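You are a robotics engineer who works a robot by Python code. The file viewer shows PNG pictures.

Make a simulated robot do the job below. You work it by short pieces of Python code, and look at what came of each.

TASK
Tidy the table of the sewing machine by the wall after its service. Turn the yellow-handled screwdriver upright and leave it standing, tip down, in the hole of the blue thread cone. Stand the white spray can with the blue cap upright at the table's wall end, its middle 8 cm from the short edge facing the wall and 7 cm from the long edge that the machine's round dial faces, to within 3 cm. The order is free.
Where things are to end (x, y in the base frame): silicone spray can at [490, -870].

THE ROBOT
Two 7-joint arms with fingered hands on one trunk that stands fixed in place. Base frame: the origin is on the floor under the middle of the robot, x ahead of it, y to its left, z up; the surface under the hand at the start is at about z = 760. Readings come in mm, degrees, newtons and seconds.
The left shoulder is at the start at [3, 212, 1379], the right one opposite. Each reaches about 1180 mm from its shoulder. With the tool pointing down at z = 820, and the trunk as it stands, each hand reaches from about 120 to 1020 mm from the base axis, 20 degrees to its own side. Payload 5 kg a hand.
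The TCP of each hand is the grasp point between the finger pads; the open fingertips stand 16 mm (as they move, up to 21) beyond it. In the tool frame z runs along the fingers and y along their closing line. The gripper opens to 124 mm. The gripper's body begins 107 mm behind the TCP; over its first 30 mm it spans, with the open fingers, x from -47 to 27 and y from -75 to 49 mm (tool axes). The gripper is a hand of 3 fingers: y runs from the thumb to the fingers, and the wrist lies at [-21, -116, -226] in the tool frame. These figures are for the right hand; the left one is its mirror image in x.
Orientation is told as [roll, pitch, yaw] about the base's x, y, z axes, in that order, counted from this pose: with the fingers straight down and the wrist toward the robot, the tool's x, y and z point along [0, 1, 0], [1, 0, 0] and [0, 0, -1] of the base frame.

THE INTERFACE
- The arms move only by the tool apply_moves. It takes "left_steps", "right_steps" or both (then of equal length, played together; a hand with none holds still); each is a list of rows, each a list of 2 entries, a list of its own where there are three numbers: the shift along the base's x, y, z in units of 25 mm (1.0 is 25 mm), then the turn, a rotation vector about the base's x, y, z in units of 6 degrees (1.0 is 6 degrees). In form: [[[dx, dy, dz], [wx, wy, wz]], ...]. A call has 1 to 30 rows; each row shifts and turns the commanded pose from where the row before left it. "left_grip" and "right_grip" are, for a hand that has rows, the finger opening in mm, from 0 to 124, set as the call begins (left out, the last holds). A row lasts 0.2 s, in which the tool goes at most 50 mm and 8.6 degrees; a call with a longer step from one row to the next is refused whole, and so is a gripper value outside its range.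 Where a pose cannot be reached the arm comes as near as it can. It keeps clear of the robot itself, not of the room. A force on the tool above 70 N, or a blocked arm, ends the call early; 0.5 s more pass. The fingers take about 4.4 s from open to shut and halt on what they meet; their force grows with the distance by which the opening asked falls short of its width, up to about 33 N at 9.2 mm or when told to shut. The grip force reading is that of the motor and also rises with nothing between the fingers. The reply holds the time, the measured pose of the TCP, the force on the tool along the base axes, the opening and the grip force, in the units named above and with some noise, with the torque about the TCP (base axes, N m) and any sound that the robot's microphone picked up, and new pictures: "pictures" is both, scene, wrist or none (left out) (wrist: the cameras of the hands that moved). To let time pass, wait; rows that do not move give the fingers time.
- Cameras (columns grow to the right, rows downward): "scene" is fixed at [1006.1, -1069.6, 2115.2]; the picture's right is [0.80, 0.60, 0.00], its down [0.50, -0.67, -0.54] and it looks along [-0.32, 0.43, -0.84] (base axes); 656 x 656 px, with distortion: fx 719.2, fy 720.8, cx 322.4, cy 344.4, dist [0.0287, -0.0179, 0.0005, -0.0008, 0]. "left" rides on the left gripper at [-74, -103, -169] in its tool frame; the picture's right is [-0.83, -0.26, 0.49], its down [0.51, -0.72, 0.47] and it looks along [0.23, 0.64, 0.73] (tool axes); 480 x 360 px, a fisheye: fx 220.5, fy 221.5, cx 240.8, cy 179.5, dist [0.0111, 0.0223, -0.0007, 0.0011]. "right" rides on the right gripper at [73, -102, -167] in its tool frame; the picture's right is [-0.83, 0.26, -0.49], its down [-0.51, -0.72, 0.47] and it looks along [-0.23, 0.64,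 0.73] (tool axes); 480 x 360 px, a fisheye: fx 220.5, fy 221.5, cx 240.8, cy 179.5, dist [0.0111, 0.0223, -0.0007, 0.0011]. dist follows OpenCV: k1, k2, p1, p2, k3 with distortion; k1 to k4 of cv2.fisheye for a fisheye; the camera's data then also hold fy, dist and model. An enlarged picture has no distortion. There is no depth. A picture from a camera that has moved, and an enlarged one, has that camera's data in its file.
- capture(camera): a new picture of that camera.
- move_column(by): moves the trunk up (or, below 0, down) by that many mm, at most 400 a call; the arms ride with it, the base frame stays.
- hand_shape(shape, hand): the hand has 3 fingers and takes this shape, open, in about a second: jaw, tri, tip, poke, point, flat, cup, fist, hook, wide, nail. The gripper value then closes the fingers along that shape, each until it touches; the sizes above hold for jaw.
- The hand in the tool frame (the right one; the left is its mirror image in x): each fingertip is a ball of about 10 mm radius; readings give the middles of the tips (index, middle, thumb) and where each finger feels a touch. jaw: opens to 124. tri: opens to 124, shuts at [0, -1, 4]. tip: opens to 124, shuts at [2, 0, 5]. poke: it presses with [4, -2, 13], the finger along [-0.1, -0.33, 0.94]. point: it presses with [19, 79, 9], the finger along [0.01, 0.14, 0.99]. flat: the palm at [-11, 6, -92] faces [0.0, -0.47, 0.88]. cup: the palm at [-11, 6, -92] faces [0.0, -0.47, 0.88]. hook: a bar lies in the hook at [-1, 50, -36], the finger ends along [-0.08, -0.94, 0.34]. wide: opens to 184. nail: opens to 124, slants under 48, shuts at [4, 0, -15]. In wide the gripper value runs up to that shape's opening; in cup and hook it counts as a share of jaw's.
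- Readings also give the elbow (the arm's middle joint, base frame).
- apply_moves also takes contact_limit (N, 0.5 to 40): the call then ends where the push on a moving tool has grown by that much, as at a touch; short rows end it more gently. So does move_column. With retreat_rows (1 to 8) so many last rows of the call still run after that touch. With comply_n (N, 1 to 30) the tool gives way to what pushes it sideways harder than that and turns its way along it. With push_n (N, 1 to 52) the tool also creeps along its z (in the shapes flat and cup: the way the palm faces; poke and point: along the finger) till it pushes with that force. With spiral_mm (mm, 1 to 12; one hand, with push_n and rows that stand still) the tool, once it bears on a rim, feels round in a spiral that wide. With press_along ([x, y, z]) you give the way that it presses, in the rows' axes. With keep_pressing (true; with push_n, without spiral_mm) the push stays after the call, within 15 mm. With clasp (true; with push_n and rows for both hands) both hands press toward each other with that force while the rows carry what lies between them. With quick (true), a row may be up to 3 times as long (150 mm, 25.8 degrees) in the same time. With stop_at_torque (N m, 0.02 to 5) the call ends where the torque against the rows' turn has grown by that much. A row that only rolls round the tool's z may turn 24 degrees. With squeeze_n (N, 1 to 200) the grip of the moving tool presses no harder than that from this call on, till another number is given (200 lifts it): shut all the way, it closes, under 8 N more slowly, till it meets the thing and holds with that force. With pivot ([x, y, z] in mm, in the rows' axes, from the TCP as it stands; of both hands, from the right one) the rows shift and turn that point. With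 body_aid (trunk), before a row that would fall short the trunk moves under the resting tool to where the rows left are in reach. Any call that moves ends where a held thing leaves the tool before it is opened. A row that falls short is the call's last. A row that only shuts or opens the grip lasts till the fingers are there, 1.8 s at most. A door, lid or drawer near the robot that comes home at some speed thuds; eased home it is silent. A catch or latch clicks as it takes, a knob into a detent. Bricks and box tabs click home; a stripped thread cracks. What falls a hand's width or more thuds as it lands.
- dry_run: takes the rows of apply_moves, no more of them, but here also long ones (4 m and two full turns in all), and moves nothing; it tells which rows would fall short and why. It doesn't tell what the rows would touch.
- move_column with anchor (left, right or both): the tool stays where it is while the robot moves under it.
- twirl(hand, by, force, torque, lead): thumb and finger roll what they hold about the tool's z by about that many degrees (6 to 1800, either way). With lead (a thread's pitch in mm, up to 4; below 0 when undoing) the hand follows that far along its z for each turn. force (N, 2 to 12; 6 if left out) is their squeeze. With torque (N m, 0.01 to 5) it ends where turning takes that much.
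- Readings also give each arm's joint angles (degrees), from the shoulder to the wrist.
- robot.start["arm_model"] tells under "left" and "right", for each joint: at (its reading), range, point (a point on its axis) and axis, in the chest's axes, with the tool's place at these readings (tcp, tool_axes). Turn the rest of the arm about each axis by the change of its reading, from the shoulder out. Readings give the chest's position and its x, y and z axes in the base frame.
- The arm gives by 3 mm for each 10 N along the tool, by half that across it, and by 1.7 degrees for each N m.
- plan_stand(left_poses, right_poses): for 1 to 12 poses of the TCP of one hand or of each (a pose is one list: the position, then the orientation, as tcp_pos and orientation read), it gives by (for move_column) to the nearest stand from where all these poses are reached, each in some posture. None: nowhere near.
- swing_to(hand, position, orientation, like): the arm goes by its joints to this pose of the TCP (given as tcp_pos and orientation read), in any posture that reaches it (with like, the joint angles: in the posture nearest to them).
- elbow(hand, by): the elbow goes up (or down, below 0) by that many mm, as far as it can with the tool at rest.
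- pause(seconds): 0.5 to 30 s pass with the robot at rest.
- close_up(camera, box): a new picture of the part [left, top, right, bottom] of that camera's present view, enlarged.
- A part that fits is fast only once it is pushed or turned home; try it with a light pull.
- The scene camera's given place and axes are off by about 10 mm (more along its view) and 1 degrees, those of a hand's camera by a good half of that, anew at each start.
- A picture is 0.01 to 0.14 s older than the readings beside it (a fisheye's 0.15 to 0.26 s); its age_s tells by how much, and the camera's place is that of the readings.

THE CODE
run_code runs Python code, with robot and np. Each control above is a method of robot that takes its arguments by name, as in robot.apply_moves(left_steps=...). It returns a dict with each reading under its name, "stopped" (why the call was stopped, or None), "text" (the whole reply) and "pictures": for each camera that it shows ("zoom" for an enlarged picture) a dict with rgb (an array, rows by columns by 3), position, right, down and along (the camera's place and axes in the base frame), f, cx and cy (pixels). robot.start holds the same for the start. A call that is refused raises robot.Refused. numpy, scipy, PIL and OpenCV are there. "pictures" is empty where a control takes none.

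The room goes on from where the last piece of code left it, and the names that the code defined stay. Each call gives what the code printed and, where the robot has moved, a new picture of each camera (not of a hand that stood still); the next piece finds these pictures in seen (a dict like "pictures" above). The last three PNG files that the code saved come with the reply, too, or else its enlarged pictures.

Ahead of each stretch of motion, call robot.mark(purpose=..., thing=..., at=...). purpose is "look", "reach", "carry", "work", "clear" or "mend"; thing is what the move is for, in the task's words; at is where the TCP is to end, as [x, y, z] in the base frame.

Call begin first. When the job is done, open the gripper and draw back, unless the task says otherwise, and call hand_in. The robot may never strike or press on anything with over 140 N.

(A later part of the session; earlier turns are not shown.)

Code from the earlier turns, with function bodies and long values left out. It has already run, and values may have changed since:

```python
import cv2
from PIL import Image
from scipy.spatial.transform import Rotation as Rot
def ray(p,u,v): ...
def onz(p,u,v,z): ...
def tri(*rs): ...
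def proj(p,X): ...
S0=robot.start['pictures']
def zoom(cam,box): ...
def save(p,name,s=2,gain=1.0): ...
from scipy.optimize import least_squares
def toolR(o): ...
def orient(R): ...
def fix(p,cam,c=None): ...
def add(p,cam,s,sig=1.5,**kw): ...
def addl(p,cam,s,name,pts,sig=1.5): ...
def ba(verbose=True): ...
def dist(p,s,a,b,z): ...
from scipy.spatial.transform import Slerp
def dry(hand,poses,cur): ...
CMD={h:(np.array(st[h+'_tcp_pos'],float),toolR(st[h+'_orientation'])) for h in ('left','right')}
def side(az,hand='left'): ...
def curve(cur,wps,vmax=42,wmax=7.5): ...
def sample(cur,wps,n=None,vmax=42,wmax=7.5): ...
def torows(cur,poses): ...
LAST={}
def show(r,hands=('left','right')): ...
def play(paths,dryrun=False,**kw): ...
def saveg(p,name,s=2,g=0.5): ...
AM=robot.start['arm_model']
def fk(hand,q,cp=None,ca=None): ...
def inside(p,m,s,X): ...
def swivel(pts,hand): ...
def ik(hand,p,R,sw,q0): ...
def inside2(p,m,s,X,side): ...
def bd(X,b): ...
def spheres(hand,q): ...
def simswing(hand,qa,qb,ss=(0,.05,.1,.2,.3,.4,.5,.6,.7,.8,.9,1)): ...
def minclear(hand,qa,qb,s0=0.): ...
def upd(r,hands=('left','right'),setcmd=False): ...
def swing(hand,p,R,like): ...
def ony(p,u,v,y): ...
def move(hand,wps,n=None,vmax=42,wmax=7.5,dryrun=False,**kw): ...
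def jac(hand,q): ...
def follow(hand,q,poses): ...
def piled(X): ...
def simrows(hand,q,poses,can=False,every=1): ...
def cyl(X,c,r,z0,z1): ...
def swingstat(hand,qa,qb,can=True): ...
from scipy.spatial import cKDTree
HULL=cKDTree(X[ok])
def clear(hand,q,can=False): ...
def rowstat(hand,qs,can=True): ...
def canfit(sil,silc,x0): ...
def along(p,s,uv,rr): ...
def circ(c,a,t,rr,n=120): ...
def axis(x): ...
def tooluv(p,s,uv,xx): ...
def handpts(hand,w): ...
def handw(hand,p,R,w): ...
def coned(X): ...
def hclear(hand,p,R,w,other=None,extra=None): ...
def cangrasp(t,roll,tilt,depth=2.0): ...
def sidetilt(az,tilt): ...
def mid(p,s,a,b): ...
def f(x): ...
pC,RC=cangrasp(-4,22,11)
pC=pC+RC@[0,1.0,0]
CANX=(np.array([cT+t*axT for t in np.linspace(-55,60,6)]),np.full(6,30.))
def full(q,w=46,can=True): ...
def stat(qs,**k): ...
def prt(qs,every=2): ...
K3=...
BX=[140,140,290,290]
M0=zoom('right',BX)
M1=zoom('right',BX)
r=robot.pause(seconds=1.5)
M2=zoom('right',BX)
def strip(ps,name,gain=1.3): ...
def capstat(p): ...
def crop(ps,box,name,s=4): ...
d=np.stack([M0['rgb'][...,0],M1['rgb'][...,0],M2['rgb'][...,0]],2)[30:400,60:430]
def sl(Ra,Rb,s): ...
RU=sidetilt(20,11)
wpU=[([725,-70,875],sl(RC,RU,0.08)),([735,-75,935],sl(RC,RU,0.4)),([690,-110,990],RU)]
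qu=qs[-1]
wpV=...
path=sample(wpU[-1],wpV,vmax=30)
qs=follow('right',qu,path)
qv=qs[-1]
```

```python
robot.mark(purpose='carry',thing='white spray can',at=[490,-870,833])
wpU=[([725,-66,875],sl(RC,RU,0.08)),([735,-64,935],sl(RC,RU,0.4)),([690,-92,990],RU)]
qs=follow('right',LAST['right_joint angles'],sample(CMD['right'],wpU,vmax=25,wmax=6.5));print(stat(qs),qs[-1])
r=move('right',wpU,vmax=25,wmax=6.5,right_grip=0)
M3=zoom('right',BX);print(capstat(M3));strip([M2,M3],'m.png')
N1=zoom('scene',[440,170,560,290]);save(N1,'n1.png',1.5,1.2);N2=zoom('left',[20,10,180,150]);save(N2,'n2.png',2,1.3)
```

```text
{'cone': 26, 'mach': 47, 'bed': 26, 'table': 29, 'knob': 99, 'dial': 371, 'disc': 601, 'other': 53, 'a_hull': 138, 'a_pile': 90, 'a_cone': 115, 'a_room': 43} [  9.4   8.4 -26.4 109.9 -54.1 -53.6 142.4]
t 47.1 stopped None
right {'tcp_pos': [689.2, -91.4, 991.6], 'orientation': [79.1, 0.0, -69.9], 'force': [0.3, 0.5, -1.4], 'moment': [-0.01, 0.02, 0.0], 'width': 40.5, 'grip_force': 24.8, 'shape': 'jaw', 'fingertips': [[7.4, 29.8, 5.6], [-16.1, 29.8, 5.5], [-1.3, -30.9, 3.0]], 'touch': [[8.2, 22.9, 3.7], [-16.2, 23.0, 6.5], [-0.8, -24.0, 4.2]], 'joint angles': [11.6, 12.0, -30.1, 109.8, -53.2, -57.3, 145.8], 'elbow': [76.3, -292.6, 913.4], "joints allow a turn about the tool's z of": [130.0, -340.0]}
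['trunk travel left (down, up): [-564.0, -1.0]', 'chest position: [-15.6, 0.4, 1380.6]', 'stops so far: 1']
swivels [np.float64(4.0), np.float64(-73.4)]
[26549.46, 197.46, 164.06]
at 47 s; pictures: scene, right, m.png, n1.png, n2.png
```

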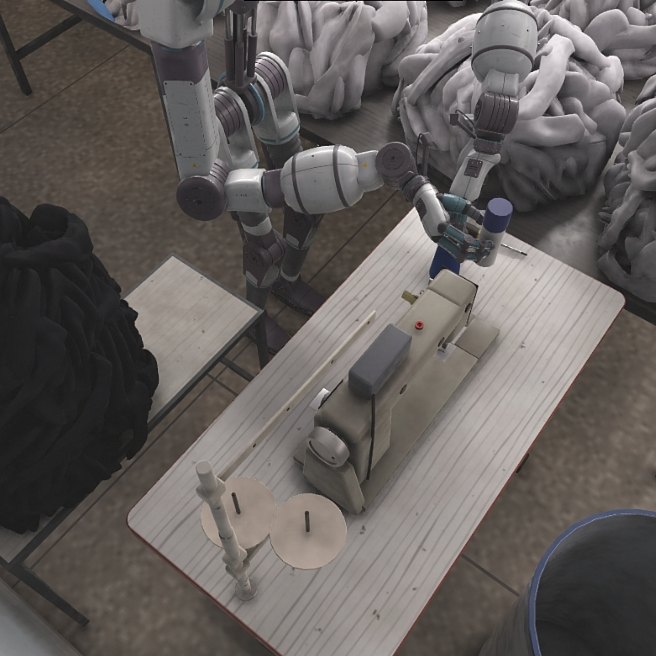

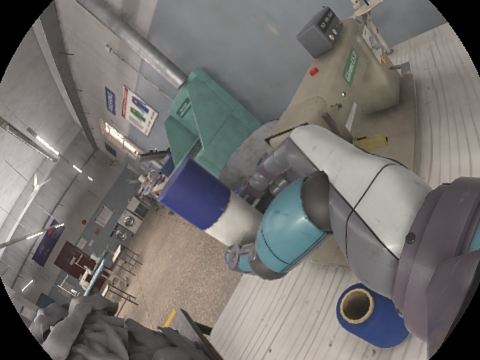

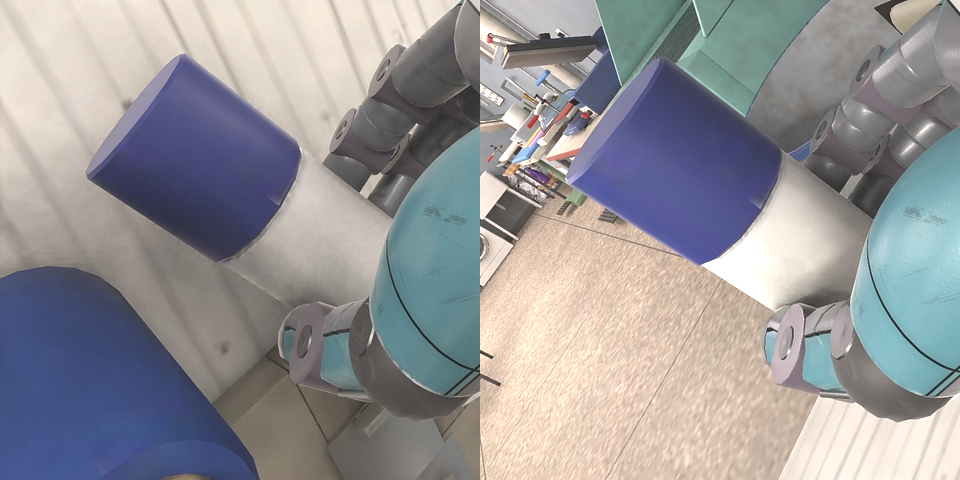

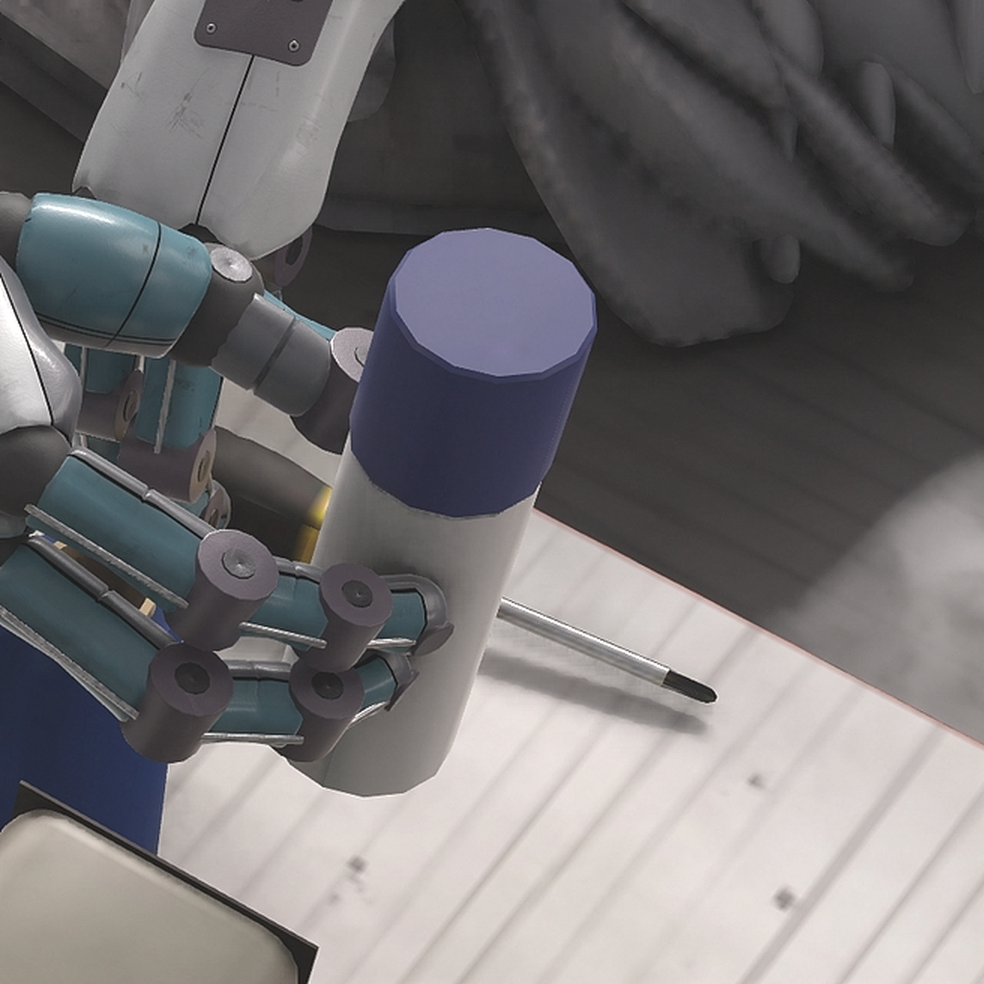

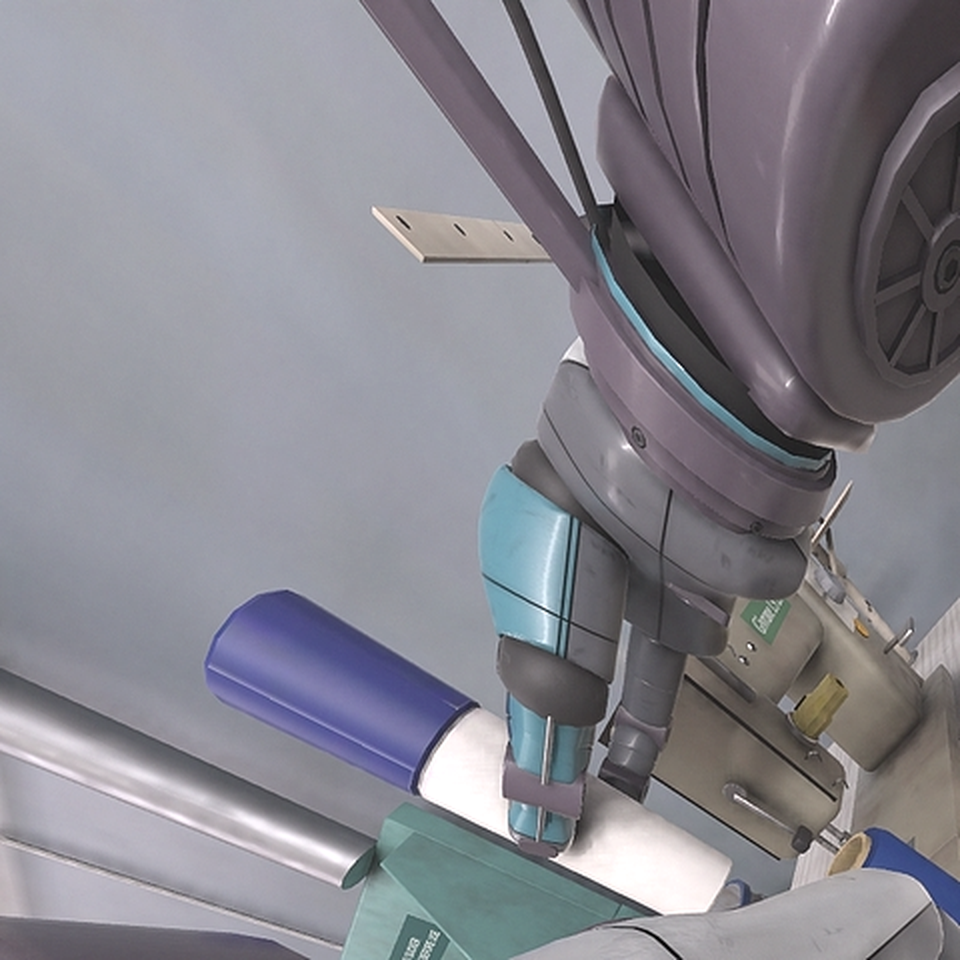

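```python
n1=fix(N1,'scene');n2=fix(N2,'left');m3=fix(M3,'right')
silc=[(n1,1.5,uv) for uv in [(388,290),(352,425),(596,330),(552,465)]]+[(n2,2,uv) for uv in [(292,591),(472,703),(210,688),(412,792)]]+[(m3,1,uv) for uv in [(188,58),(298,147),(88,185),(217,263)]]
sil=[(n1,1.5,uv) for uv in [(348,445),(315,555),(538,490),(500,600),(440,765)]]+[(n2,2,uv) for uv in [(480,708),(725,850),(422,795),(655,914)]]+[(m3,1,uv) for uv in [(310,155),(390,218),(226,267),(292,308)]]
def f(x):
    c=np.array([x[0],x[1],990.]);a=np.array([x[2],x[3],1.]);out=[]
    for S,rr in ((sil,x[4]),(silc,x[5])):
        for p,s,uv in S:
            o,d=ray(p,uv[0]/s,uv[1]/s);n=np.cross(d,a);n/=np.linalg.norm(n);out.append(abs((c-o)@n+(x[6] if p is n1 else 0))-rr)
    return out
s=least_squares(f,[693,-90,0,0,23.2,24.2,0]);print(s.fun.round(1),s.x[[0,1,4,5,6]],np.degrees(s.x[2:4]))
pN=np.array(LAST['right_tcp_pos']);RN=toolR(LAST['right_orientation'])
a=np.array([s.x[2],s.x[3],1.]);a/=np.linalg.norm(a);axT2=RN.T@a;cT2=RN.T@(np.array([s.x[0],s.x[1],990.])-pN);print(axT2.round(3).tolist(),cT2)
o,d=ray(n1,492/1.5,302/1.5);print('top',tri((o,d),(np.array([s.x[0],s.x[1],990.]),a)))
def upright(az):
    R=sidetilt(az,11);v=R@axT2;k=np.cross(v,[0,0,1.]);return Rot.from_rotvec(k).as_matrix()@R
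def rolled(az,deg): return upright(az)@Rot.from_rotvec(np.radians(deg)*np.array([0,.602,.799])).as_matrix()
for rl in (0,8,-8):
    wpV=[([600,-135,988],rolled(15,rl*.3)),([525,-225,955],rolled(8,rl*.7)),([512,-380,895],rolled(-8,rl)),([508,-600,880],rolled(-30,rl))]
    path=sample(CMD['right'],wpV,vmax=30);qs=follow('right',LAST['right_joint angles'],path);print(rl,len(path),stat(qs));prt(qs,8)
```

```text
[-0.1 -0.2  0.1  0.1 -0.5 -0.9  2.3 -0.5  2.2 -0.2 -0.5 -0.6 -1.1  1.2  0.1  0.4  1.  -0.1 -1.  -1.8  0.   0.1 -0.8  1.  -0.3] [689.2 -88.   23.6  23.9   1.1] [ 1.  -0.4]
[0.984, 0.013, -0.176] [-1.3 -3.2  1.5]
top (array([ 690.8,  -88.6, 1073.8]), [0.11831400271592758, 0.11831400271615605])
0 23 {'cone': 29, 'mach': 41, 'bed': 79, 'table': 36, 'knob': 47, 'dial': 75, 'disc': 184, 'other': 101, 'a_hull': 83, 'a_pile': 100, 'a_cone': 143, 'a_room': 97}
   0 [681. -95. 990.] [ 10.  12. -30. 111. -54. -58. 146.] E [  68. -296.  910.] sw -74 up 90 206 194
   8 [ 524. -233.  952.] [-11.  20. -23. 123. -66. -63. 159.] E [-100. -362.  935.] sw -71 up 89 119 158
   16 [ 510. -454.  887.] [-12.  22.  -8. 112. -65. -68. 171.] E [-106. -383.  944.] sw -58 up 89 97 141
   22 [ 508. -600.  880.] [ -8.  23.   2. 103. -60. -71. 172.] E [ -70. -400.  943.] sw -53 up 89 83 100
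8 23 {'cone': 29, 'mach': 41, 'bed': 73, 'table': 37, 'knob': 45, 'dial': 77, 'disc': 186, 'other': 101, 'a_hull': 98, 'a_pile': 108, 'a_cone': 143, 'a_room': 91}
   0 [681. -95. 990.] [ 10.  12. -30. 111. -54. -58. 146.] E [  67. -295.  910.] sw -74 up 90 207 194
   8 [ 524. -233.  952.] [-11.  19. -22. 123. -67. -61. 165.] E [-104. -352.  933.] sw -73 up 84 129 170
   16 [ 510. -454.  887.] [-12.  20.  -7. 111. -66. -66. 179.] E [-107. -369.  939.] sw -60 up 82 112 155
   22 [ 508. -600.  880.] [ -7.  21.   3. 102. -61. -69. 180.] E [ -68. -386.  938.] sw -56 up 82 98 108
-8 23 {'cone': 30, 'mach': 41, 'bed': 85, 'table': 36, 'knob': 48, 'dial': 67, 'disc': 184, 'other': 101, 'a_hull': 69, 'a_pile': 92, 'a_cone': 143, 'a_room': 104}
   0 [681. -95. 990.] [ 10.  12. -30. 111. -54. -58. 146.] E [  68. -296.  910.] sw -74 up 90 206 193
   8 [ 524. -233.  952.] [-10.  21. -24. 124. -65. -64. 153.] E [ -94. -373.  937.] sw -70 up 84 108 147
   16 [ 510. -454.  887.] [-12.  24.  -9. 113. -63. -70. 163.] E [-104. -397.  949.] sw -55 up 82 83 127
   22 [ 508. -600.  880.] [ -8.  25.   1. 104. -58. -73. 165.] E [ -71. -413.  950.] sw -51 up 82 69 92
at 47 s; pictures: none, as the robot has not moved
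```

```python
axT=axT2
wpV=[([600,-135,990],rolled(16,-3)),([522,-225,955],rolled(10,-8)),([500,-420,890],rolled(-8,-10))]
path=sample(CMD['right'],wpV,vmax=30);qs=follow('right',LAST['right_joint angles'],path);print(len(path),stat(qs));prt(qs,4);qv=qs[-1]
for pb,az,sw in [([492,-850,872],-52,-90),([492,-820,872],-50,-90)]:
    qb,c,pp=ik('right',pb,upright(az),sw,qv);ss=[qv+(qb-qv)*s for s in np.linspace(0,1,21)];print(pb,az,sw,qb.round(),round(c,1),stat(ss));prt(ss,5)
    qf=follow('right',qb,[([492,-870,836],upright(az))]);print(stat(qf));prt(qf)
move('right',wpV,vmax=30,dryrun=True)
```

```text
17 {'cone': 30, 'mach': 41, 'bed': 96, 'table': 47, 'knob': 52, 'dial': 134, 'disc': 337, 'other': 101, 'a_hull': 60, 'a_pile': 115, 'a_cone': 143, 'a_room': 146}
   0 [681. -95. 990.] [ 10.  12. -30. 111. -54. -58. 146.] E [  68. -297.  911.] sw -73 up 89 205 193
   4 [ 588. -144.  989.] [ -0.  17. -29. 122. -59. -62. 146.] E [ -19. -335.  916.] sw -73 up 86 158 162
   8 [ 521. -229.  953.] [-11.  23. -24. 125. -64. -63. 151.] E [ -96. -388.  944.] sw -67 up 82 92 133
   12 [ 504. -337.  916.] [-15.  25. -17. 121. -64. -65. 158.] E [-121. -407.  959.] sw -58 up 81 73 126
   16 [ 500. -420.  890.] [-15.  27. -11. 116. -63. -66. 162.] E [-124. -420.  966.] sw -51 up 80 60 115
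[492, -850, 872] -52 -90 [ 17.   9.  41.  77. -79. -49. 166.] 0.0 {'cone': 284, 'mach': 54, 'bed': 82, 'table': 28, 'knob': 126, 'dial': 26, 'disc': 37, 'other': 327, 'a_hull': 60, 'a_pile': 79, 'a_cone': 294, 'a_room': 64}
   0 [ 500. -420.  890.] [-15.  27. -11. 116. -63. -66. 162.] E [-124. -420.  966.] sw -51 up 80 60 115
   5 [ 550. -556.  931.] [ -7.  22.   2. 106. -67. -62. 163.] E [ -67. -393.  940.] sw -56 up 79 90 112
   10 [ 554. -686.  952.] [  1.  18.  15.  97. -71. -57. 164.] E [  -8. -366.  924.] sw -64 up 79 125 91
   15 [ 528. -789.  934.] [  9.  13.  28.  87. -75. -53. 165.] E [  53. -338.  918.] sw -76 up 82 109 83
   20 [ 492. -850.  872.] [ 17.   9.  41.  77. -79. -49. 166.] E [ 114. -308.  921.] sw -90 up 90 101 79
{'cone': 489, 'mach': 139, 'bed': 122, 'table': -7, 'knob': 314, 'dial': 122, 'disc': 75, 'other': 580, 'a_hull': 78, 'a_pile': 65, 'a_cone': 413, 'a_room': 44}
   0 [ 492. -870.  836.] [ 17.  12.  40.  69. -82. -48. 173.] E [ 118. -330.  928.] sw -88 up 90 78 65
[492, -820, 872] -50 -90 [ 14.   7.  39.  81. -78. -48. 164.] 0.0 {'cone': 283, 'mach': 58, 'bed': 83, 'table': 28, 'knob': 126, 'dial': 29, 'disc': 49, 'other': 327, 'a_hull': 60, 'a_pile': 91, 'a_cone': 293, 'a_room': 68}
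   0 [ 500. -420.  890.] [-15.  27. -11. 116. -63. -66. 162.] E [-124. -420.  966.] sw -51 up 80 60 115
   5 [ 547. -546.  930.] [ -8.  22.   1. 107. -67. -62. 163.] E [ -72. -389.  939.] sw -56 up 80 94 117
   10 [ 552. -665.  949.] [ -1.  17.  14.  99. -71. -57. 163.] E [ -17. -357.  922.] sw -65 up 80 135 102
   15 [ 527. -762.  931.] [  7.  12.  27.  90. -75. -53. 164.] E [  40. -323.  913.] sw -77 up 83 122 96
   20 [ 492. -820.  872.] [ 14.   7.  39.  81. -78. -48. 164.] E [  97. -289.  914.] sw -90 up 90 118 92
{'cone': 493, 'mach': 142, 'bed': 130, 'table': -7, 'knob': 319, 'dial': 130, 'disc': 75, 'other': 584, 'a_hull': 73, 'a_pile': 57, 'a_cone': 420, 'a_room': 45}
   0 [ 492. -870.  836.] [ 16.  12.  40.  70. -81. -46. 173.] E [ 109. -333.  926.] sw -86 up 90 73 57
every row is in reach
right fingertips at the last pose, as now bent (base frame): [[503.0, -449.0, 903.0], [496.0, -452.0, 880.0], [505.0, -390.0, 886.0]]
at 47 s; pictures: scene
```

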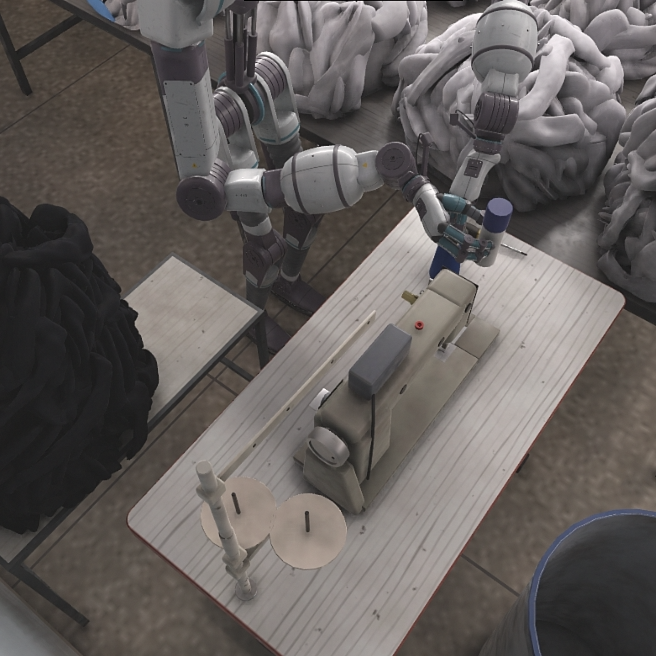

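```python
rg_save=AM['right']['range'][6];AM['right']['range'][6]=[-200,200]
for az in (-40,-46,-52,-60):
    for sw in (-90,-105,-120,-135):
        qb,c,pp=ik('right',[493,-868,836],upright(az),sw,[17,12,40,69,-82,-48,170]);cl=full(qb);print(az,sw,qb.round(),round(c,1),pp[3].round(),cl['a_hull'],cl['a_pile'],cl['a_room'],cl['disc'])
AM['right']['range'][6]=rg_save
```

```text
-40 -90 [ 15.   9.  47.  74. -81. -30. 168.] 0.0 [  97. -312.  919.] 62 35 48 74
-40 -105 [ 22.   4.  58.  74. -92. -21. 167.] 0.0 [ 148. -273.  925.] 70 57 48 74
-40 -120 [  30.   -0.   70.   74. -110.  -12.  173.] 0.0 [ 203. -245.  943.] 70 76 48 74
-40 -135 [  36.   -2.   80.   74. -146.   -6.  200.] 1.6 [ 247. -231.  965.] 71 81 49 74
-46 -90 [ 16.  10.  44.  72. -83. -39. 171.] 0.0 [ 110. -316.  922.] 73 53 45 74
-46 -105 [ 23.   4.  56.  72. -95. -29. 170.] 0.0 [ 157. -276.  928.] 91 74 45 74
-46 -120 [  30.    0.   68.   72. -111.  -21.  175.] 0.0 [ 210. -246.  946.] 97 94 42 74
-46 -135 [  38.   -2.   80.   72. -141.  -13.  194.] 0.0 [ 263. -229.  975.] 97 107 43 74
-52 -90 [ 18.  11.  42.  69. -84. -47. 173.] 0.0 [ 125. -322.  927.] 83 70 43 74
-52 -105 [ 24.   5.  53.  69. -96. -38. 173.] 0.0 [ 169. -282.  933.] 102 91 36 74
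-52 -120 [  31.    1.   66.   69. -112.  -29.  177.] 0.0 [ 218. -251.  951.] 120 110 35 74
-52 -135 [  39.   -2.   78.   69. -134.  -22.  188.] 0.0 [ 269. -232.  978.] 122 127 39 74
-60 -90 [ 21.  12.  39.  65. -85. -57. 176.] 0.0 [ 149. -334.  937.] 98 92 30 74
-60 -105 [ 27.   7.  51.  65. -98. -49. 176.] 0.0 [ 188. -294.  943.] 117 112 28 74
-60 -120 [  33.    2.   63.   65. -112.  -40.  179.] 0.0 [ 232. -263.  960.] 135 130 31 74
-60 -135 [  40.   -0.   76.   65. -131.  -33.  186.] 0.0 [ 278. -243.  986.] 150 147 39 74
at 47 s; pictures: none, as the robot has not moved
```

```python
RF=rolled(-42,-2);pF=np.array([491,-868,0.])-RF@cT2;pF[2]=836;print(pF)
wpV=[([600,-135,990],rolled(16,-2)),([522,-225,955],rolled(10,-5)),([502,-400,900],rolled(-5,-9)),([497,-520,885],rolled(-15,-9))]
path=sample(CMD['right'],wpV,vmax=30);qs=follow('right',LAST['right_joint angles'],path);print(len(path),stat(qs));prt(qs,5);qv=qs[-1]
qb,c,pp=ik('right',pF+[0,0,28],RF,-107,qv);ss=[qv+(qb-qv)*s for s in np.linspace(0,1,21)];print(qb.round(),round(c,1),stat(ss));prt(ss,5)
if max(q[6] for q in qs)<165 and min(stat(qs).values())>25:
    r=move('right',wpV,vmax=30,right_grip=0)
    M4=zoom('right',BX);print(capstat(M4));strip([M3,M4],'m.png')
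```

```text
[ 488.1 -869.5  836. ]
20 {'cone': 30, 'mach': 41, 'bed': 97, 'table': 42, 'knob': 51, 'dial': 84, 'disc': 255, 'other': 102, 'a_hull': 41, 'a_pile': 90, 'a_cone': 143, 'a_room': 138}
   0 [681. -95. 990.] [ 10.  12. -30. 111. -54. -58. 146.] E [  68. -297.  911.] sw -73 up 89 205 193
   5 [ 564. -165.  982.] [ -4.  18. -28. 123. -61. -62. 148.] E [ -47. -347.  921.] sw -73 up 87 143 157
   10 [ 511. -289.  932.] [-14.  24. -20. 123. -64. -63. 157.] E [-115. -398.  953.] sw -63 up 84 82 131
   15 [ 500. -432.  895.] [-16.  28. -10. 116. -62. -65. 163.] E [-126. -427.  970.] sw -49 up 81 54 110
   19 [ 497. -520.  885.] [-16.  29.  -4. 112. -59. -66. 166.] E [-121. -440.  976.] sw -44 up 81 41 90
[ 23.   3.  59.  78. -85. -22. 156.] 0.0 {'cone': 325, 'mach': 64, 'bed': 91, 'table': 20, 'knob': 203, 'dial': 42, 'disc': 26, 'other': 379, 'a_hull': 41, 'a_pile': 45, 'a_cone': 335, 'a_room': 71}
   0 [ 497. -520.  885.] [-16.  29.  -4. 112. -59. -66. 166.] E [-121. -440.  976.] sw -44 up 81 41 90
   5 [ 546. -651.  963.] [ -6.  22.  12. 103. -65. -55. 163.] E [ -57. -400.  941.] sw -56 up 79 87 67
   10 [ 539. -769.  994.] [  4.  16.  28.  95. -72. -44. 161.] E [  13. -357.  921.] sw -70 up 77 82 56
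   15 [ 507. -850.  960.] [ 13.   9.  43.  87. -79. -33. 158.] E [  86. -311.  916.] sw -88 up 81 68 45
   20 [ 488. -870.  864.] [ 23.   3.  59.  78. -85. -22. 156.] E [ 157. -263.  927.] sw -107 up 88 70 63
at 47 s; pictures: none, as the robot has not moved
```

```python
RF=rolled(-44,-1);pF=np.array([491,-868,0.])-RF@cT2;pF[2]=836
wpV=[([600,-135,990],rolled(12,0)),([522,-225,958],rolled(2,0)),([505,-380,925],rolled(-12,0))]
path=sample(CMD['right'],wpV,vmax=30);qs=follow('right',LAST['right_joint angles'],path);print(len(path),stat(qs));prt(qs,5);qv=qs[-1]
for pb,R,sw in [([497,-690,890],rolled(-30,-2),-74),(pF+[0,0,26],RF,-103)]:
    qb,c,pp=ik('right',pb,R,sw,qv);ss=[qv+(qb-qv)*s for s in np.linspace(0,1,21)];print(qb.round(),round(c,1),stat(ss));prt(ss,5);qv=qb
qf=follow('right',qb,[(pF+[0,0,z],RF) for z in (15,5,0,-6)]);prt(qf,1)
```

```text
15 {'cone': 30, 'mach': 43, 'bed': 107, 'table': 81, 'knob': 50, 'dial': 161, 'disc': 372, 'other': 100, 'a_hull': 117, 'a_pile': 162, 'a_cone': 143, 'a_room': 146}
   0 [681. -95. 990.] [ 10.  12. -30. 111. -54. -58. 146.] E [  68. -294.  910.] sw -74 up 89 208 195
   5 [ 563. -165.  982.] [ -4.  14. -28. 122. -66. -66. 152.] E [ -46. -311.  912.] sw -79 up 90 179 192
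   10 [ 510. -293.  941.] [-12.  18. -19. 122. -69. -69. 162.] E [-107. -344.  931.] sw -73 up 90 136 178
   14 [ 505. -380.  925.] [-13.  19. -13. 119. -66. -70. 165.] E [-111. -363.  938.] sw -66 up 90 117 162
[ -3.   8.  26. 100. -63. -45. 157.] 0.0 {'cone': 248, 'mach': 76, 'bed': 84, 'table': 46, 'knob': 94, 'dial': 47, 'disc': 119, 'other': 276, 'a_hull': 117, 'a_pile': 97, 'a_cone': 258, 'a_room': 112}
   0 [ 505. -380.  925.] [-13.  19. -13. 119. -66. -70. 165.] E [-111. -363.  938.] sw -66 up 90 117 162
   5 [ 529. -458.  927.] [-10.  16.  -3. 114. -66. -64. 163.] E [ -93. -345.  928.] sw -66 up 88 137 172
   10 [ 536. -539.  924.] [ -8.  13.   7. 109. -65. -58. 161.] E [ -76. -327.  920.] sw -67 up 87 157 154
   15 [ 525. -618.  912.] [ -5.  10.  16. 105. -64. -51. 159.] E [ -59. -308.  913.] sw -70 up 88 161 131
   20 [ 497. -690.  890.] [ -3.   8.  26. 100. -63. -45. 157.] E [ -42. -290.  907.] sw -74 up 88 127 97
[ 21.   4.  55.  77. -85. -28. 160.] 0.0 {'cone': 392, 'mach': 114, 'bed': 95, 'table': 18, 'knob': 250, 'dial': 102, 'disc': 65, 'other': 467, 'a_hull': 79, 'a_pile': 59, 'a_cone': 395, 'a_room': 68}
   0 [ 497. -690.  890.] [ -3.   8.  26. 100. -63. -45. 157.] E [ -42. -290.  907.] sw -74 up 88 127 97
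   5 [ 497. -753.  902.] [  3.   7.  33.  94. -69. -41. 158.] E [   5. -286.  904.] sw -80 up 87 107 77
   10 [ 492. -805.  901.] [  9.   6.  41.  89. -74. -36. 158.] E [  53. -283.  906.] sw -86 up 86 91 64
   15 [ 487. -844.  888.] [ 15.   5.  48.  83. -80. -32. 159.] E [ 100. -278.  913.] sw -94 up 87 85 59
   20 [ 488. -869.  862.] [ 21.   4.  55.  77. -85. -28. 160.] E [ 145. -274.  924.] sw -103 up 89 79 63
   0 [ 488. -869.  851.] [ 21.   4.  55.  76. -88. -28. 163.] E [ 142. -278.  924.] sw -102 up 89 80 61
   1 [ 488. -869.  841.] [ 20.   5.  54.  74. -89. -29. 166.] E [ 139. -282.  923.] sw -101 up 89 79 60
   2 [ 488. -869.  836.] [ 20.   5.  54.  73. -90. -29. 167.] E [ 137. -284.  923.] sw -101 up 89 79 59
   3 [ 488. -869.  830.] [ 20.   6.  53.  72. -91. -29. 169.] E [ 135. -287.  923.] sw -100 up 89 78 58
at 47 s; pictures: none, as the robot has not moved
```

```python
wpV=[([600,-135,990],rolled(12,0)),([522,-225,960],rolled(2,0)),([505,-380,930],rolled(-12,-1))]
r=move('right',wpV,vmax=30,right_grip=0)
M4=zoom('right',BX);print(capstat(M4));strip([M3,M4],'m.png')
```

```text
t 51.3 stopped None
right {'tcp_pos': [504.1, -380.2, 932.8], 'orientation': [79.5, -1.6, -102.0], 'force': [0.5, 0.3, -1.2], 'moment': [0.02, 0.04, -0.01], 'width': 39.9, 'grip_force': 25.1, 'shape': 'jaw', 'fingertips': [[7.4, 29.8, 5.6], [-16.2, 31.0, 5.2], [-1.3, -30.9, 3.0]], 'touch': [[7.6, 23.3, 4.0], [-15.7, 24.3, 5.6], [-1.4, -24.9, 4.1]], 'joint angles': [-12.5, 19.1, -12.2, 119.4, -66.2, -70.4, 163.1], 'elbow': [-113.4, -363.1, 939.2], "joints allow a turn about the tool's z of": [80.0, -180.0]}
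['trunk travel left (down, up): [-564.0, -1.0]', 'chest position: [-15.9, 0.4, 1380.8]', 'stops so far: 1']
swivels [np.float64(4.0), np.float64(-66.2)]
[27044.3, 197.5, 163.84]
at 51 s; pictures: scene, right, m.png
```

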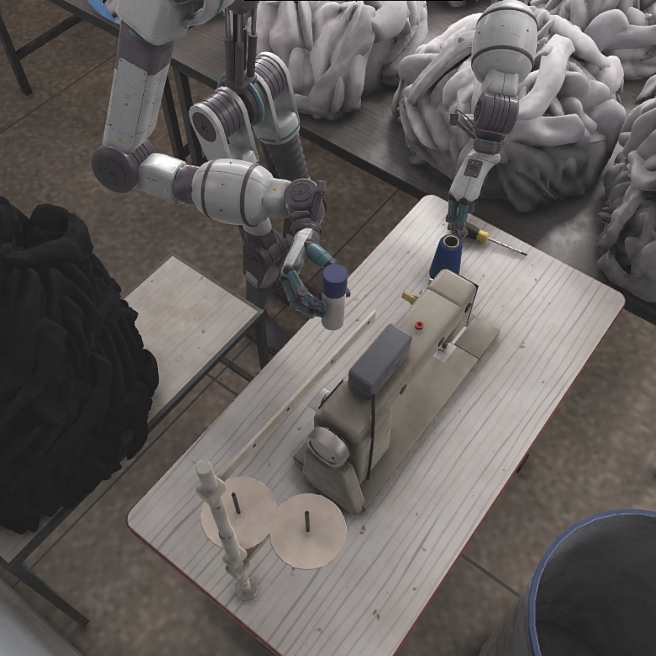

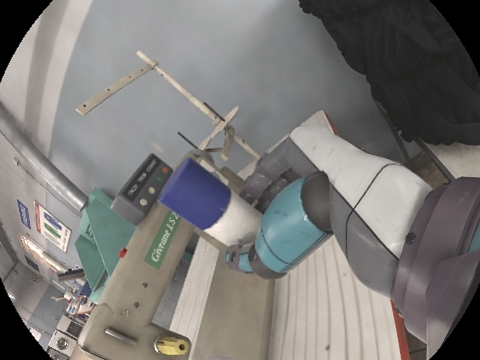

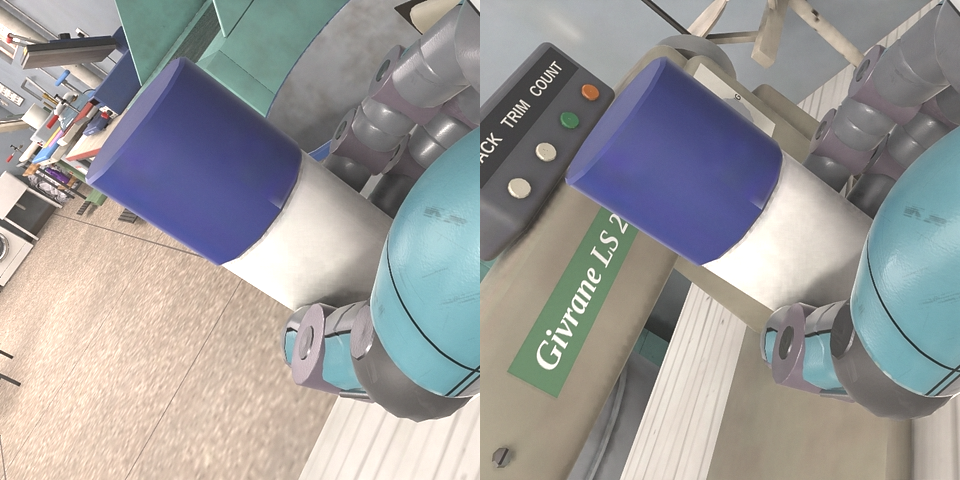

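```python
print('lever',tri(ray(fix(S0['right'],'right'),590/3,665/3),ray(fix(K3,'left'),708/2,150/2)))
lv=tri(ray(fix(S0['right'],'right'),590/3,665/3),ray(fix(K3,'left'),708/2,150/2))[0]
O1=zoom('right',[0,0,480,360]);o1=fix(O1,'right');mm=(cv2.GaussianBlur(O1['rgb'].max(2),(3,3),0)<52).astype(np.uint8);mm=cv2.dilate(cv2.morphologyEx(mm,cv2.MORPH_CLOSE,np.ones((7,7),np.uint8)),np.ones((3,3),np.uint8))
X=HULL.data;X=X[inside(o1,mm,1,X)];print(len(HULL.data),len(X));HULL2=cKDTree(X)
qv=np.array(LAST['right_joint angles']);pb=[492,-690,895];Rb=rolled(-30,-2)
qb,c,pp=ik('right',pb,Rb,-71,qv);ss=[qv+(qb-qv)*s for s in np.linspace(0,1,21)];print(qb.round(),pp[3],stat(ss))
dl=[]
for q in ss:
    p,R,_=fk('right',q);Y,rr=handw('right',p,R,46);Y=np.r_[Y,p+CANX[0]@R.T];rr=np.r_[rr,CANX[1]];dl.append((bd(Y,(lv-[15,30,15],lv+[60,30,15]))-rr).min())
print('lever clearance',min(dl))
if min(dl)>20:
    r=robot.swing_to(hand='right',position=pb,orientation=orient(Rb).tolist(),like=qb.tolist());LAST.update(r);show(r,['right']);CMD['right']=(np.array(pb,float),Rb)
    M5=zoom('right',BX);print(capstat(M5));strip([M4,M5],'m.png')
```

```text
lever (array([ 601.8, -543.2,  849.1]), [1.7525934264405083, 1.752593426440792])
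125532 121577
[ -5.   9.  25. 101. -62. -47. 157.] [ -53.5 -303.4  911.2] {'cone': 249, 'mach': 81, 'bed': 89, 'table': 51, 'knob': 93, 'dial': 52, 'disc': 123, 'other': 276, 'a_hull': 119, 'a_pile': 90, 'a_cone': 260, 'a_room': 119}
lever clearance 24.069568888298384
t 54.1 stopped None
right {'tcp_pos': [492.5, -690.4, 899.2], 'orientation': [79.1, -2.0, -119.9], 'force': [-0.7, 0.3, -0.6], 'moment': [0.0, -0.02, -0.05], 'width': 40.5, 'grip_force': 24.8, 'shape': 'jaw', 'fingertips': [[8.3, 27.6, 5.5], [-16.6, 29.3, 4.5], [-0.8, -31.6, 3.3]], 'touch': [[8.3, 22.7, 3.2], [-16.2, 22.9, 6.2], [0.5, -23.6, 4.2]], 'joint angles': [-3.0, 6.7, 27.0, 101.1, -63.2, -44.4, 155.8], 'elbow': [-41.6, -285.0, 906.2]}
[27200.49, 197.48, 162.8]
at 54 s; pictures: scene, right, m.png
```

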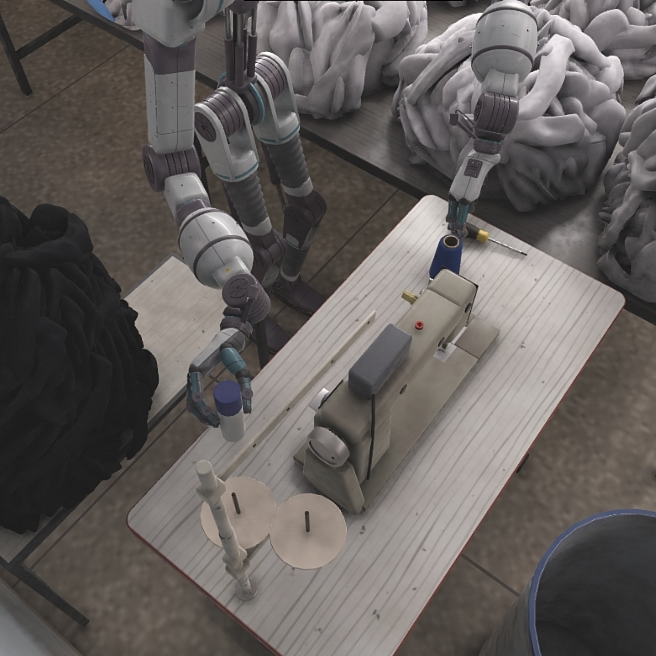

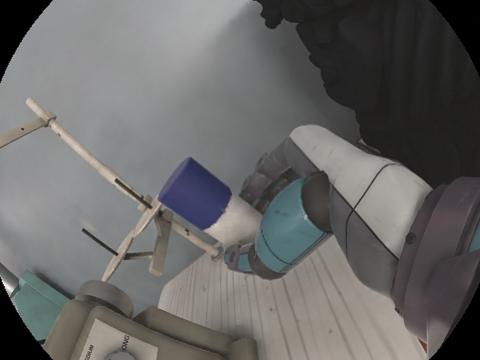

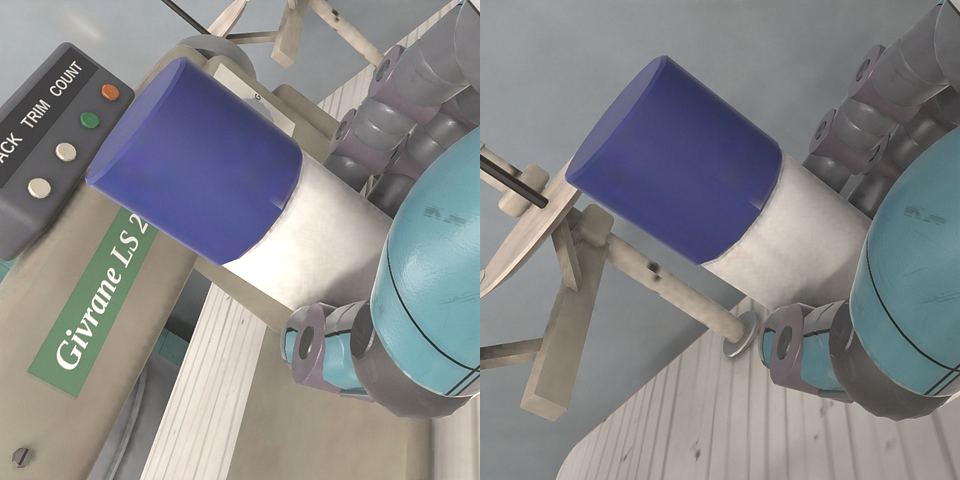

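```python
qv=np.array(LAST['right_joint angles']);pb=pF+[0,0,22]
qb,c,pp=ik('right',pb,RF,-102,qv);ss=[qv+(qb-qv)*s for s in np.linspace(0,1,21)];print(qb.round(),pp[3],stat(ss))
r=robot.swing_to(hand='right',position=pb.tolist(),orientation=orient(RF).tolist(),like=qb.tolist());LAST.update(r);show(r,['right']);CMD['right']=(np.array(pb,float),RF)
qf=follow('right',r['right_joint angles'],[(pF+[0,0,z],RF) for z in (10,0,-7)]);prt(qf,1)
wp=[(pF+[0,0,-7],RF)]
dr=robot.dry_run(right_steps=torows(CMD['right'],sample(CMD['right'],wp,vmax=3.5)));print(dr['text'])
if r['stopped'] is None and qf[-1][6]<170 and full(qf[-1])['a_hull']>45 and 'every row is in reach' in dr['text']:
    r=move('right',wp,vmax=3.5,contact_limit=2.0)
M6=zoom('right',BX);print(capstat(M6));strip([M5,M6],'m.png');Q1=zoom('scene',[105,420,235,550]);save(Q1,'q1.png',1.5,1.4)
```

```text
[ 21.   4.  54.  76. -86. -28. 161.] [ 141.1 -277.4  923.9] {'cone': 393, 'mach': 117, 'bed': 100, 'table': 14, 'knob': 251, 'dial': 102, 'disc': 66, 'other': 468, 'a_hull': 80, 'a_pile': 58, 'a_cone': 397, 'a_room': 67}
t 56.2 stopped None
right {'tcp_pos': [488.7, -868.4, 859.6], 'orientation': [79.4, -1.4, -133.8], 'force': [-0.3, -0.4, -1.1], 'moment': [-0.01, -0.02, 0.02], 'width': 40.5, 'grip_force': 25.3, 'shape': 'jaw', 'fingertips': [[8.3, 27.6, 5.5], [-16.6, 29.3, 4.5], [-0.8, -31.6, 3.3]], 'touch': [[8.2, 23.2, 3.3], [-16.1, 23.2, 6.1], [0.2, -24.5, 4.8]], 'joint angles': [20.4, 4.9, 53.2, 76.4, -85.1, -29.2, 161.7], 'elbow': [133.8, -282.6, 924.6]}
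   0 [ 488. -869.  846.] [ 20.   5.  53.  75. -87. -30. 165.] E [ 133. -285.  922.] sw -100 up 89 79 58
   1 [ 488. -869.  836.] [ 20.   6.  52.  73. -89. -30. 168.] E [ 131. -289.  922.] sw -99 up 89 78 56
   2 [ 488. -869.  829.] [ 19.   6.  52.  72. -90. -30. 169.] E [ 129. -292.  922.] sw -98 up 89 77 55
every row is in reach
right fingertips at the last pose, as now bent (base frame): [[473.0, -895.0, 839.0], [469.0, -893.0, 815.0], [513.0, -848.0, 830.0]]
t 59.2 stopped stopped in row 11 (right hand): the force on the tool changed by as much as was asked; the commanded pose now lies on the row's line, as far along as the tool got
right {'tcp_pos': [490.2, -869.7, 833.7], 'orientation': [79.4, -1.4, -133.8], 'force': [0.7, -0.4, -1.8], 'moment': [0.03, 0.0, -0.03], 'width': 40.5, 'grip_force': 25.0, 'shape': 'jaw', 'fingertips': [[8.3, 27.6, 5.5], [-16.6, 29.3, 4.5], [-0.8, -31.6, 3.3]], 'touch': [[7.8, 22.2, 3.0], [-16.3, 23.1, 6.0], [0.3, -24.0, 4.1]], 'joint angles': [19.5, 6.3, 51.5, 72.4, -89.2, -30.4, 168.9], 'elbow': [129.8, -292.7, 926.6], "joints allow a turn about the tool's z of": [210.0, 0.0]}
['trunk travel left (down, up): [-564.0, 0.0]', 'chest position: [-15.9, 0.4, 1380.8]', 'stops so far: 1', "stopped in row 11 (right hand): the force on the tool changed by as much as was asked; the commanded pose now lies on the row's line, as far along as the tool got"]
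swivels [np.float64(3.9), np.float64(-98.3)]
[26973.84, 197.37, 160.89]
at 59 s; pictures: scene, right, m.png, q1.png
```

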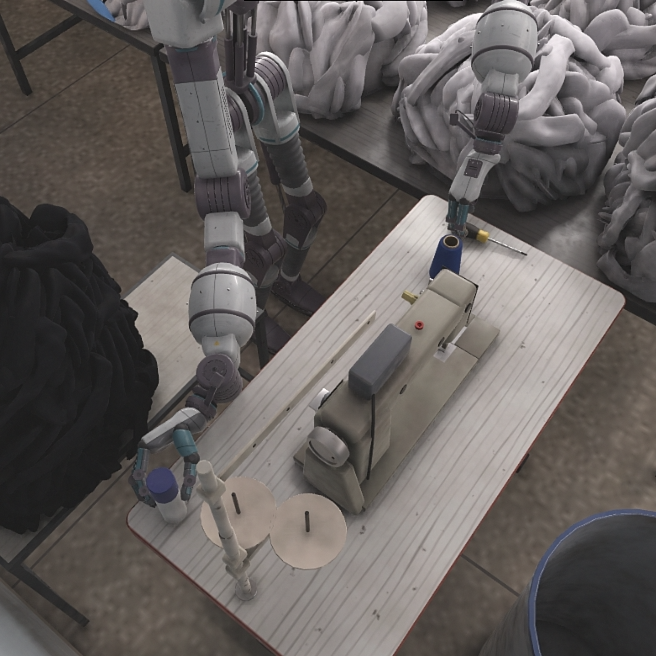

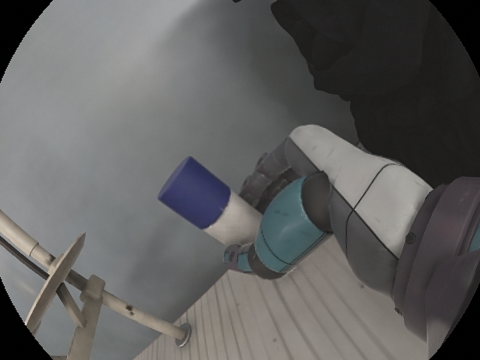

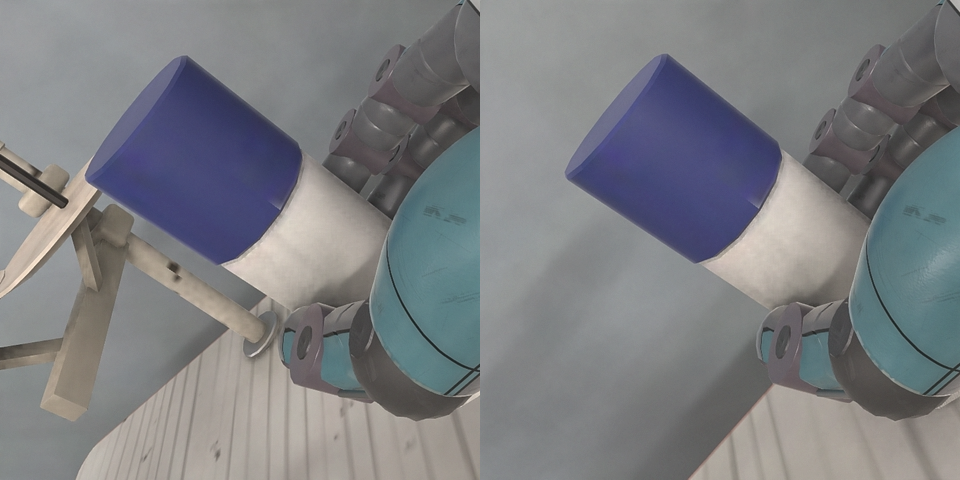

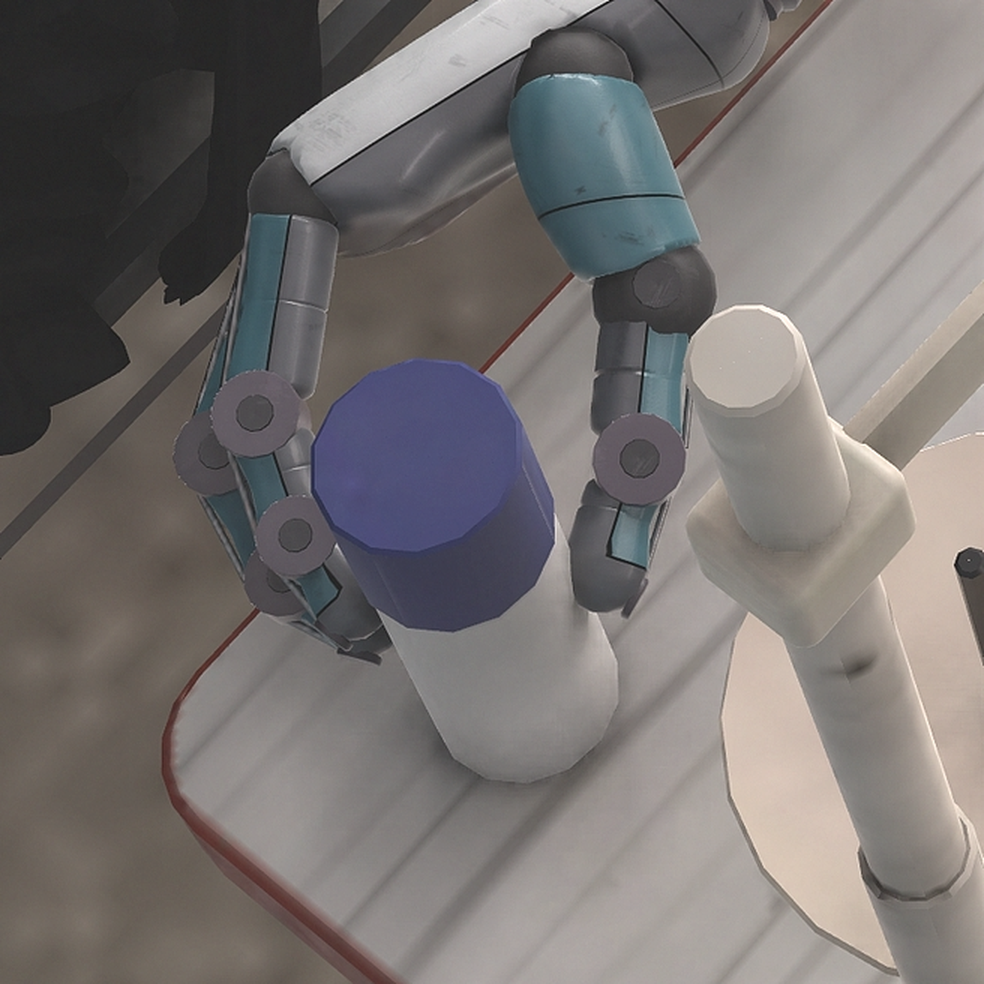

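```python
q1=fix(Q1,'scene');print('top centre',onz(q1,417/1.5,455/1.5,918.6),'base rim',[onz(q1,u/1.5,v/1.5,760) for u,v in [(455,760),(520,783),(580,765),(617,710)]])
p0=np.array([488.1,-869.5,833.7]);CMD['right']=(p0,RF)
R1=Rot.from_euler('z',1.5,degrees=True).as_matrix()@RF
poses=[(p0+[0,0,-1.5],R1)]*4
prt(follow('right',LAST['right_joint angles'],poses[:1]));play({'right':poses},dryrun=True)
r=play({'right':poses})
```

```text
top centre [ 492.4 -870.6  918.6] base rim [array([ 489.6, -896.1,  760. ]), array([ 506.9, -890.4,  760. ]), array([ 515.8, -877.8,  760. ]), array([ 513.4, -861.5,  760. ])]
   0 [ 488. -870.  832.] [ 19.   6.  52.  73. -88. -29. 168.] E [ 124. -292.  921.] sw -97 up 89 71 50
every row is in reach
right fingertips at the last pose, as now bent (base frame): [[474.0, -895.0, 839.0], [470.0, -893.0, 816.0], [513.0, -848.0, 830.0]]
t 60.9 stopped None
right {'tcp_pos': [489.3, -869.8, 833.4], 'orientation': [79.4, -1.4, -132.3], 'force': [1.0, 0.1, 0.9], 'mean force': [0.17, -0.12, -0.61], 'moment': [0.04, -0.01, 0.0], 'width': 40.5, 'grip_force': 25.1, 'shape': 'jaw', 'fingertips': [[8.3, 27.6, 5.5], [-16.2, 30.5, 3.6], [0.4, -31.9, 2.8]], 'touch': [[7.9, 23.1, 2.8], [-16.4, 22.3, 5.3], [1.0, -24.3, 5.2]], 'joint angles': [18.8, 6.5, 51.5, 72.6, -88.4, -28.8, 168.5], 'elbow': [125.2, -295.1, 923.9], "joints allow a turn about the tool's z of": [210.0, 0.0]}
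at 61 s; pictures: scene
```

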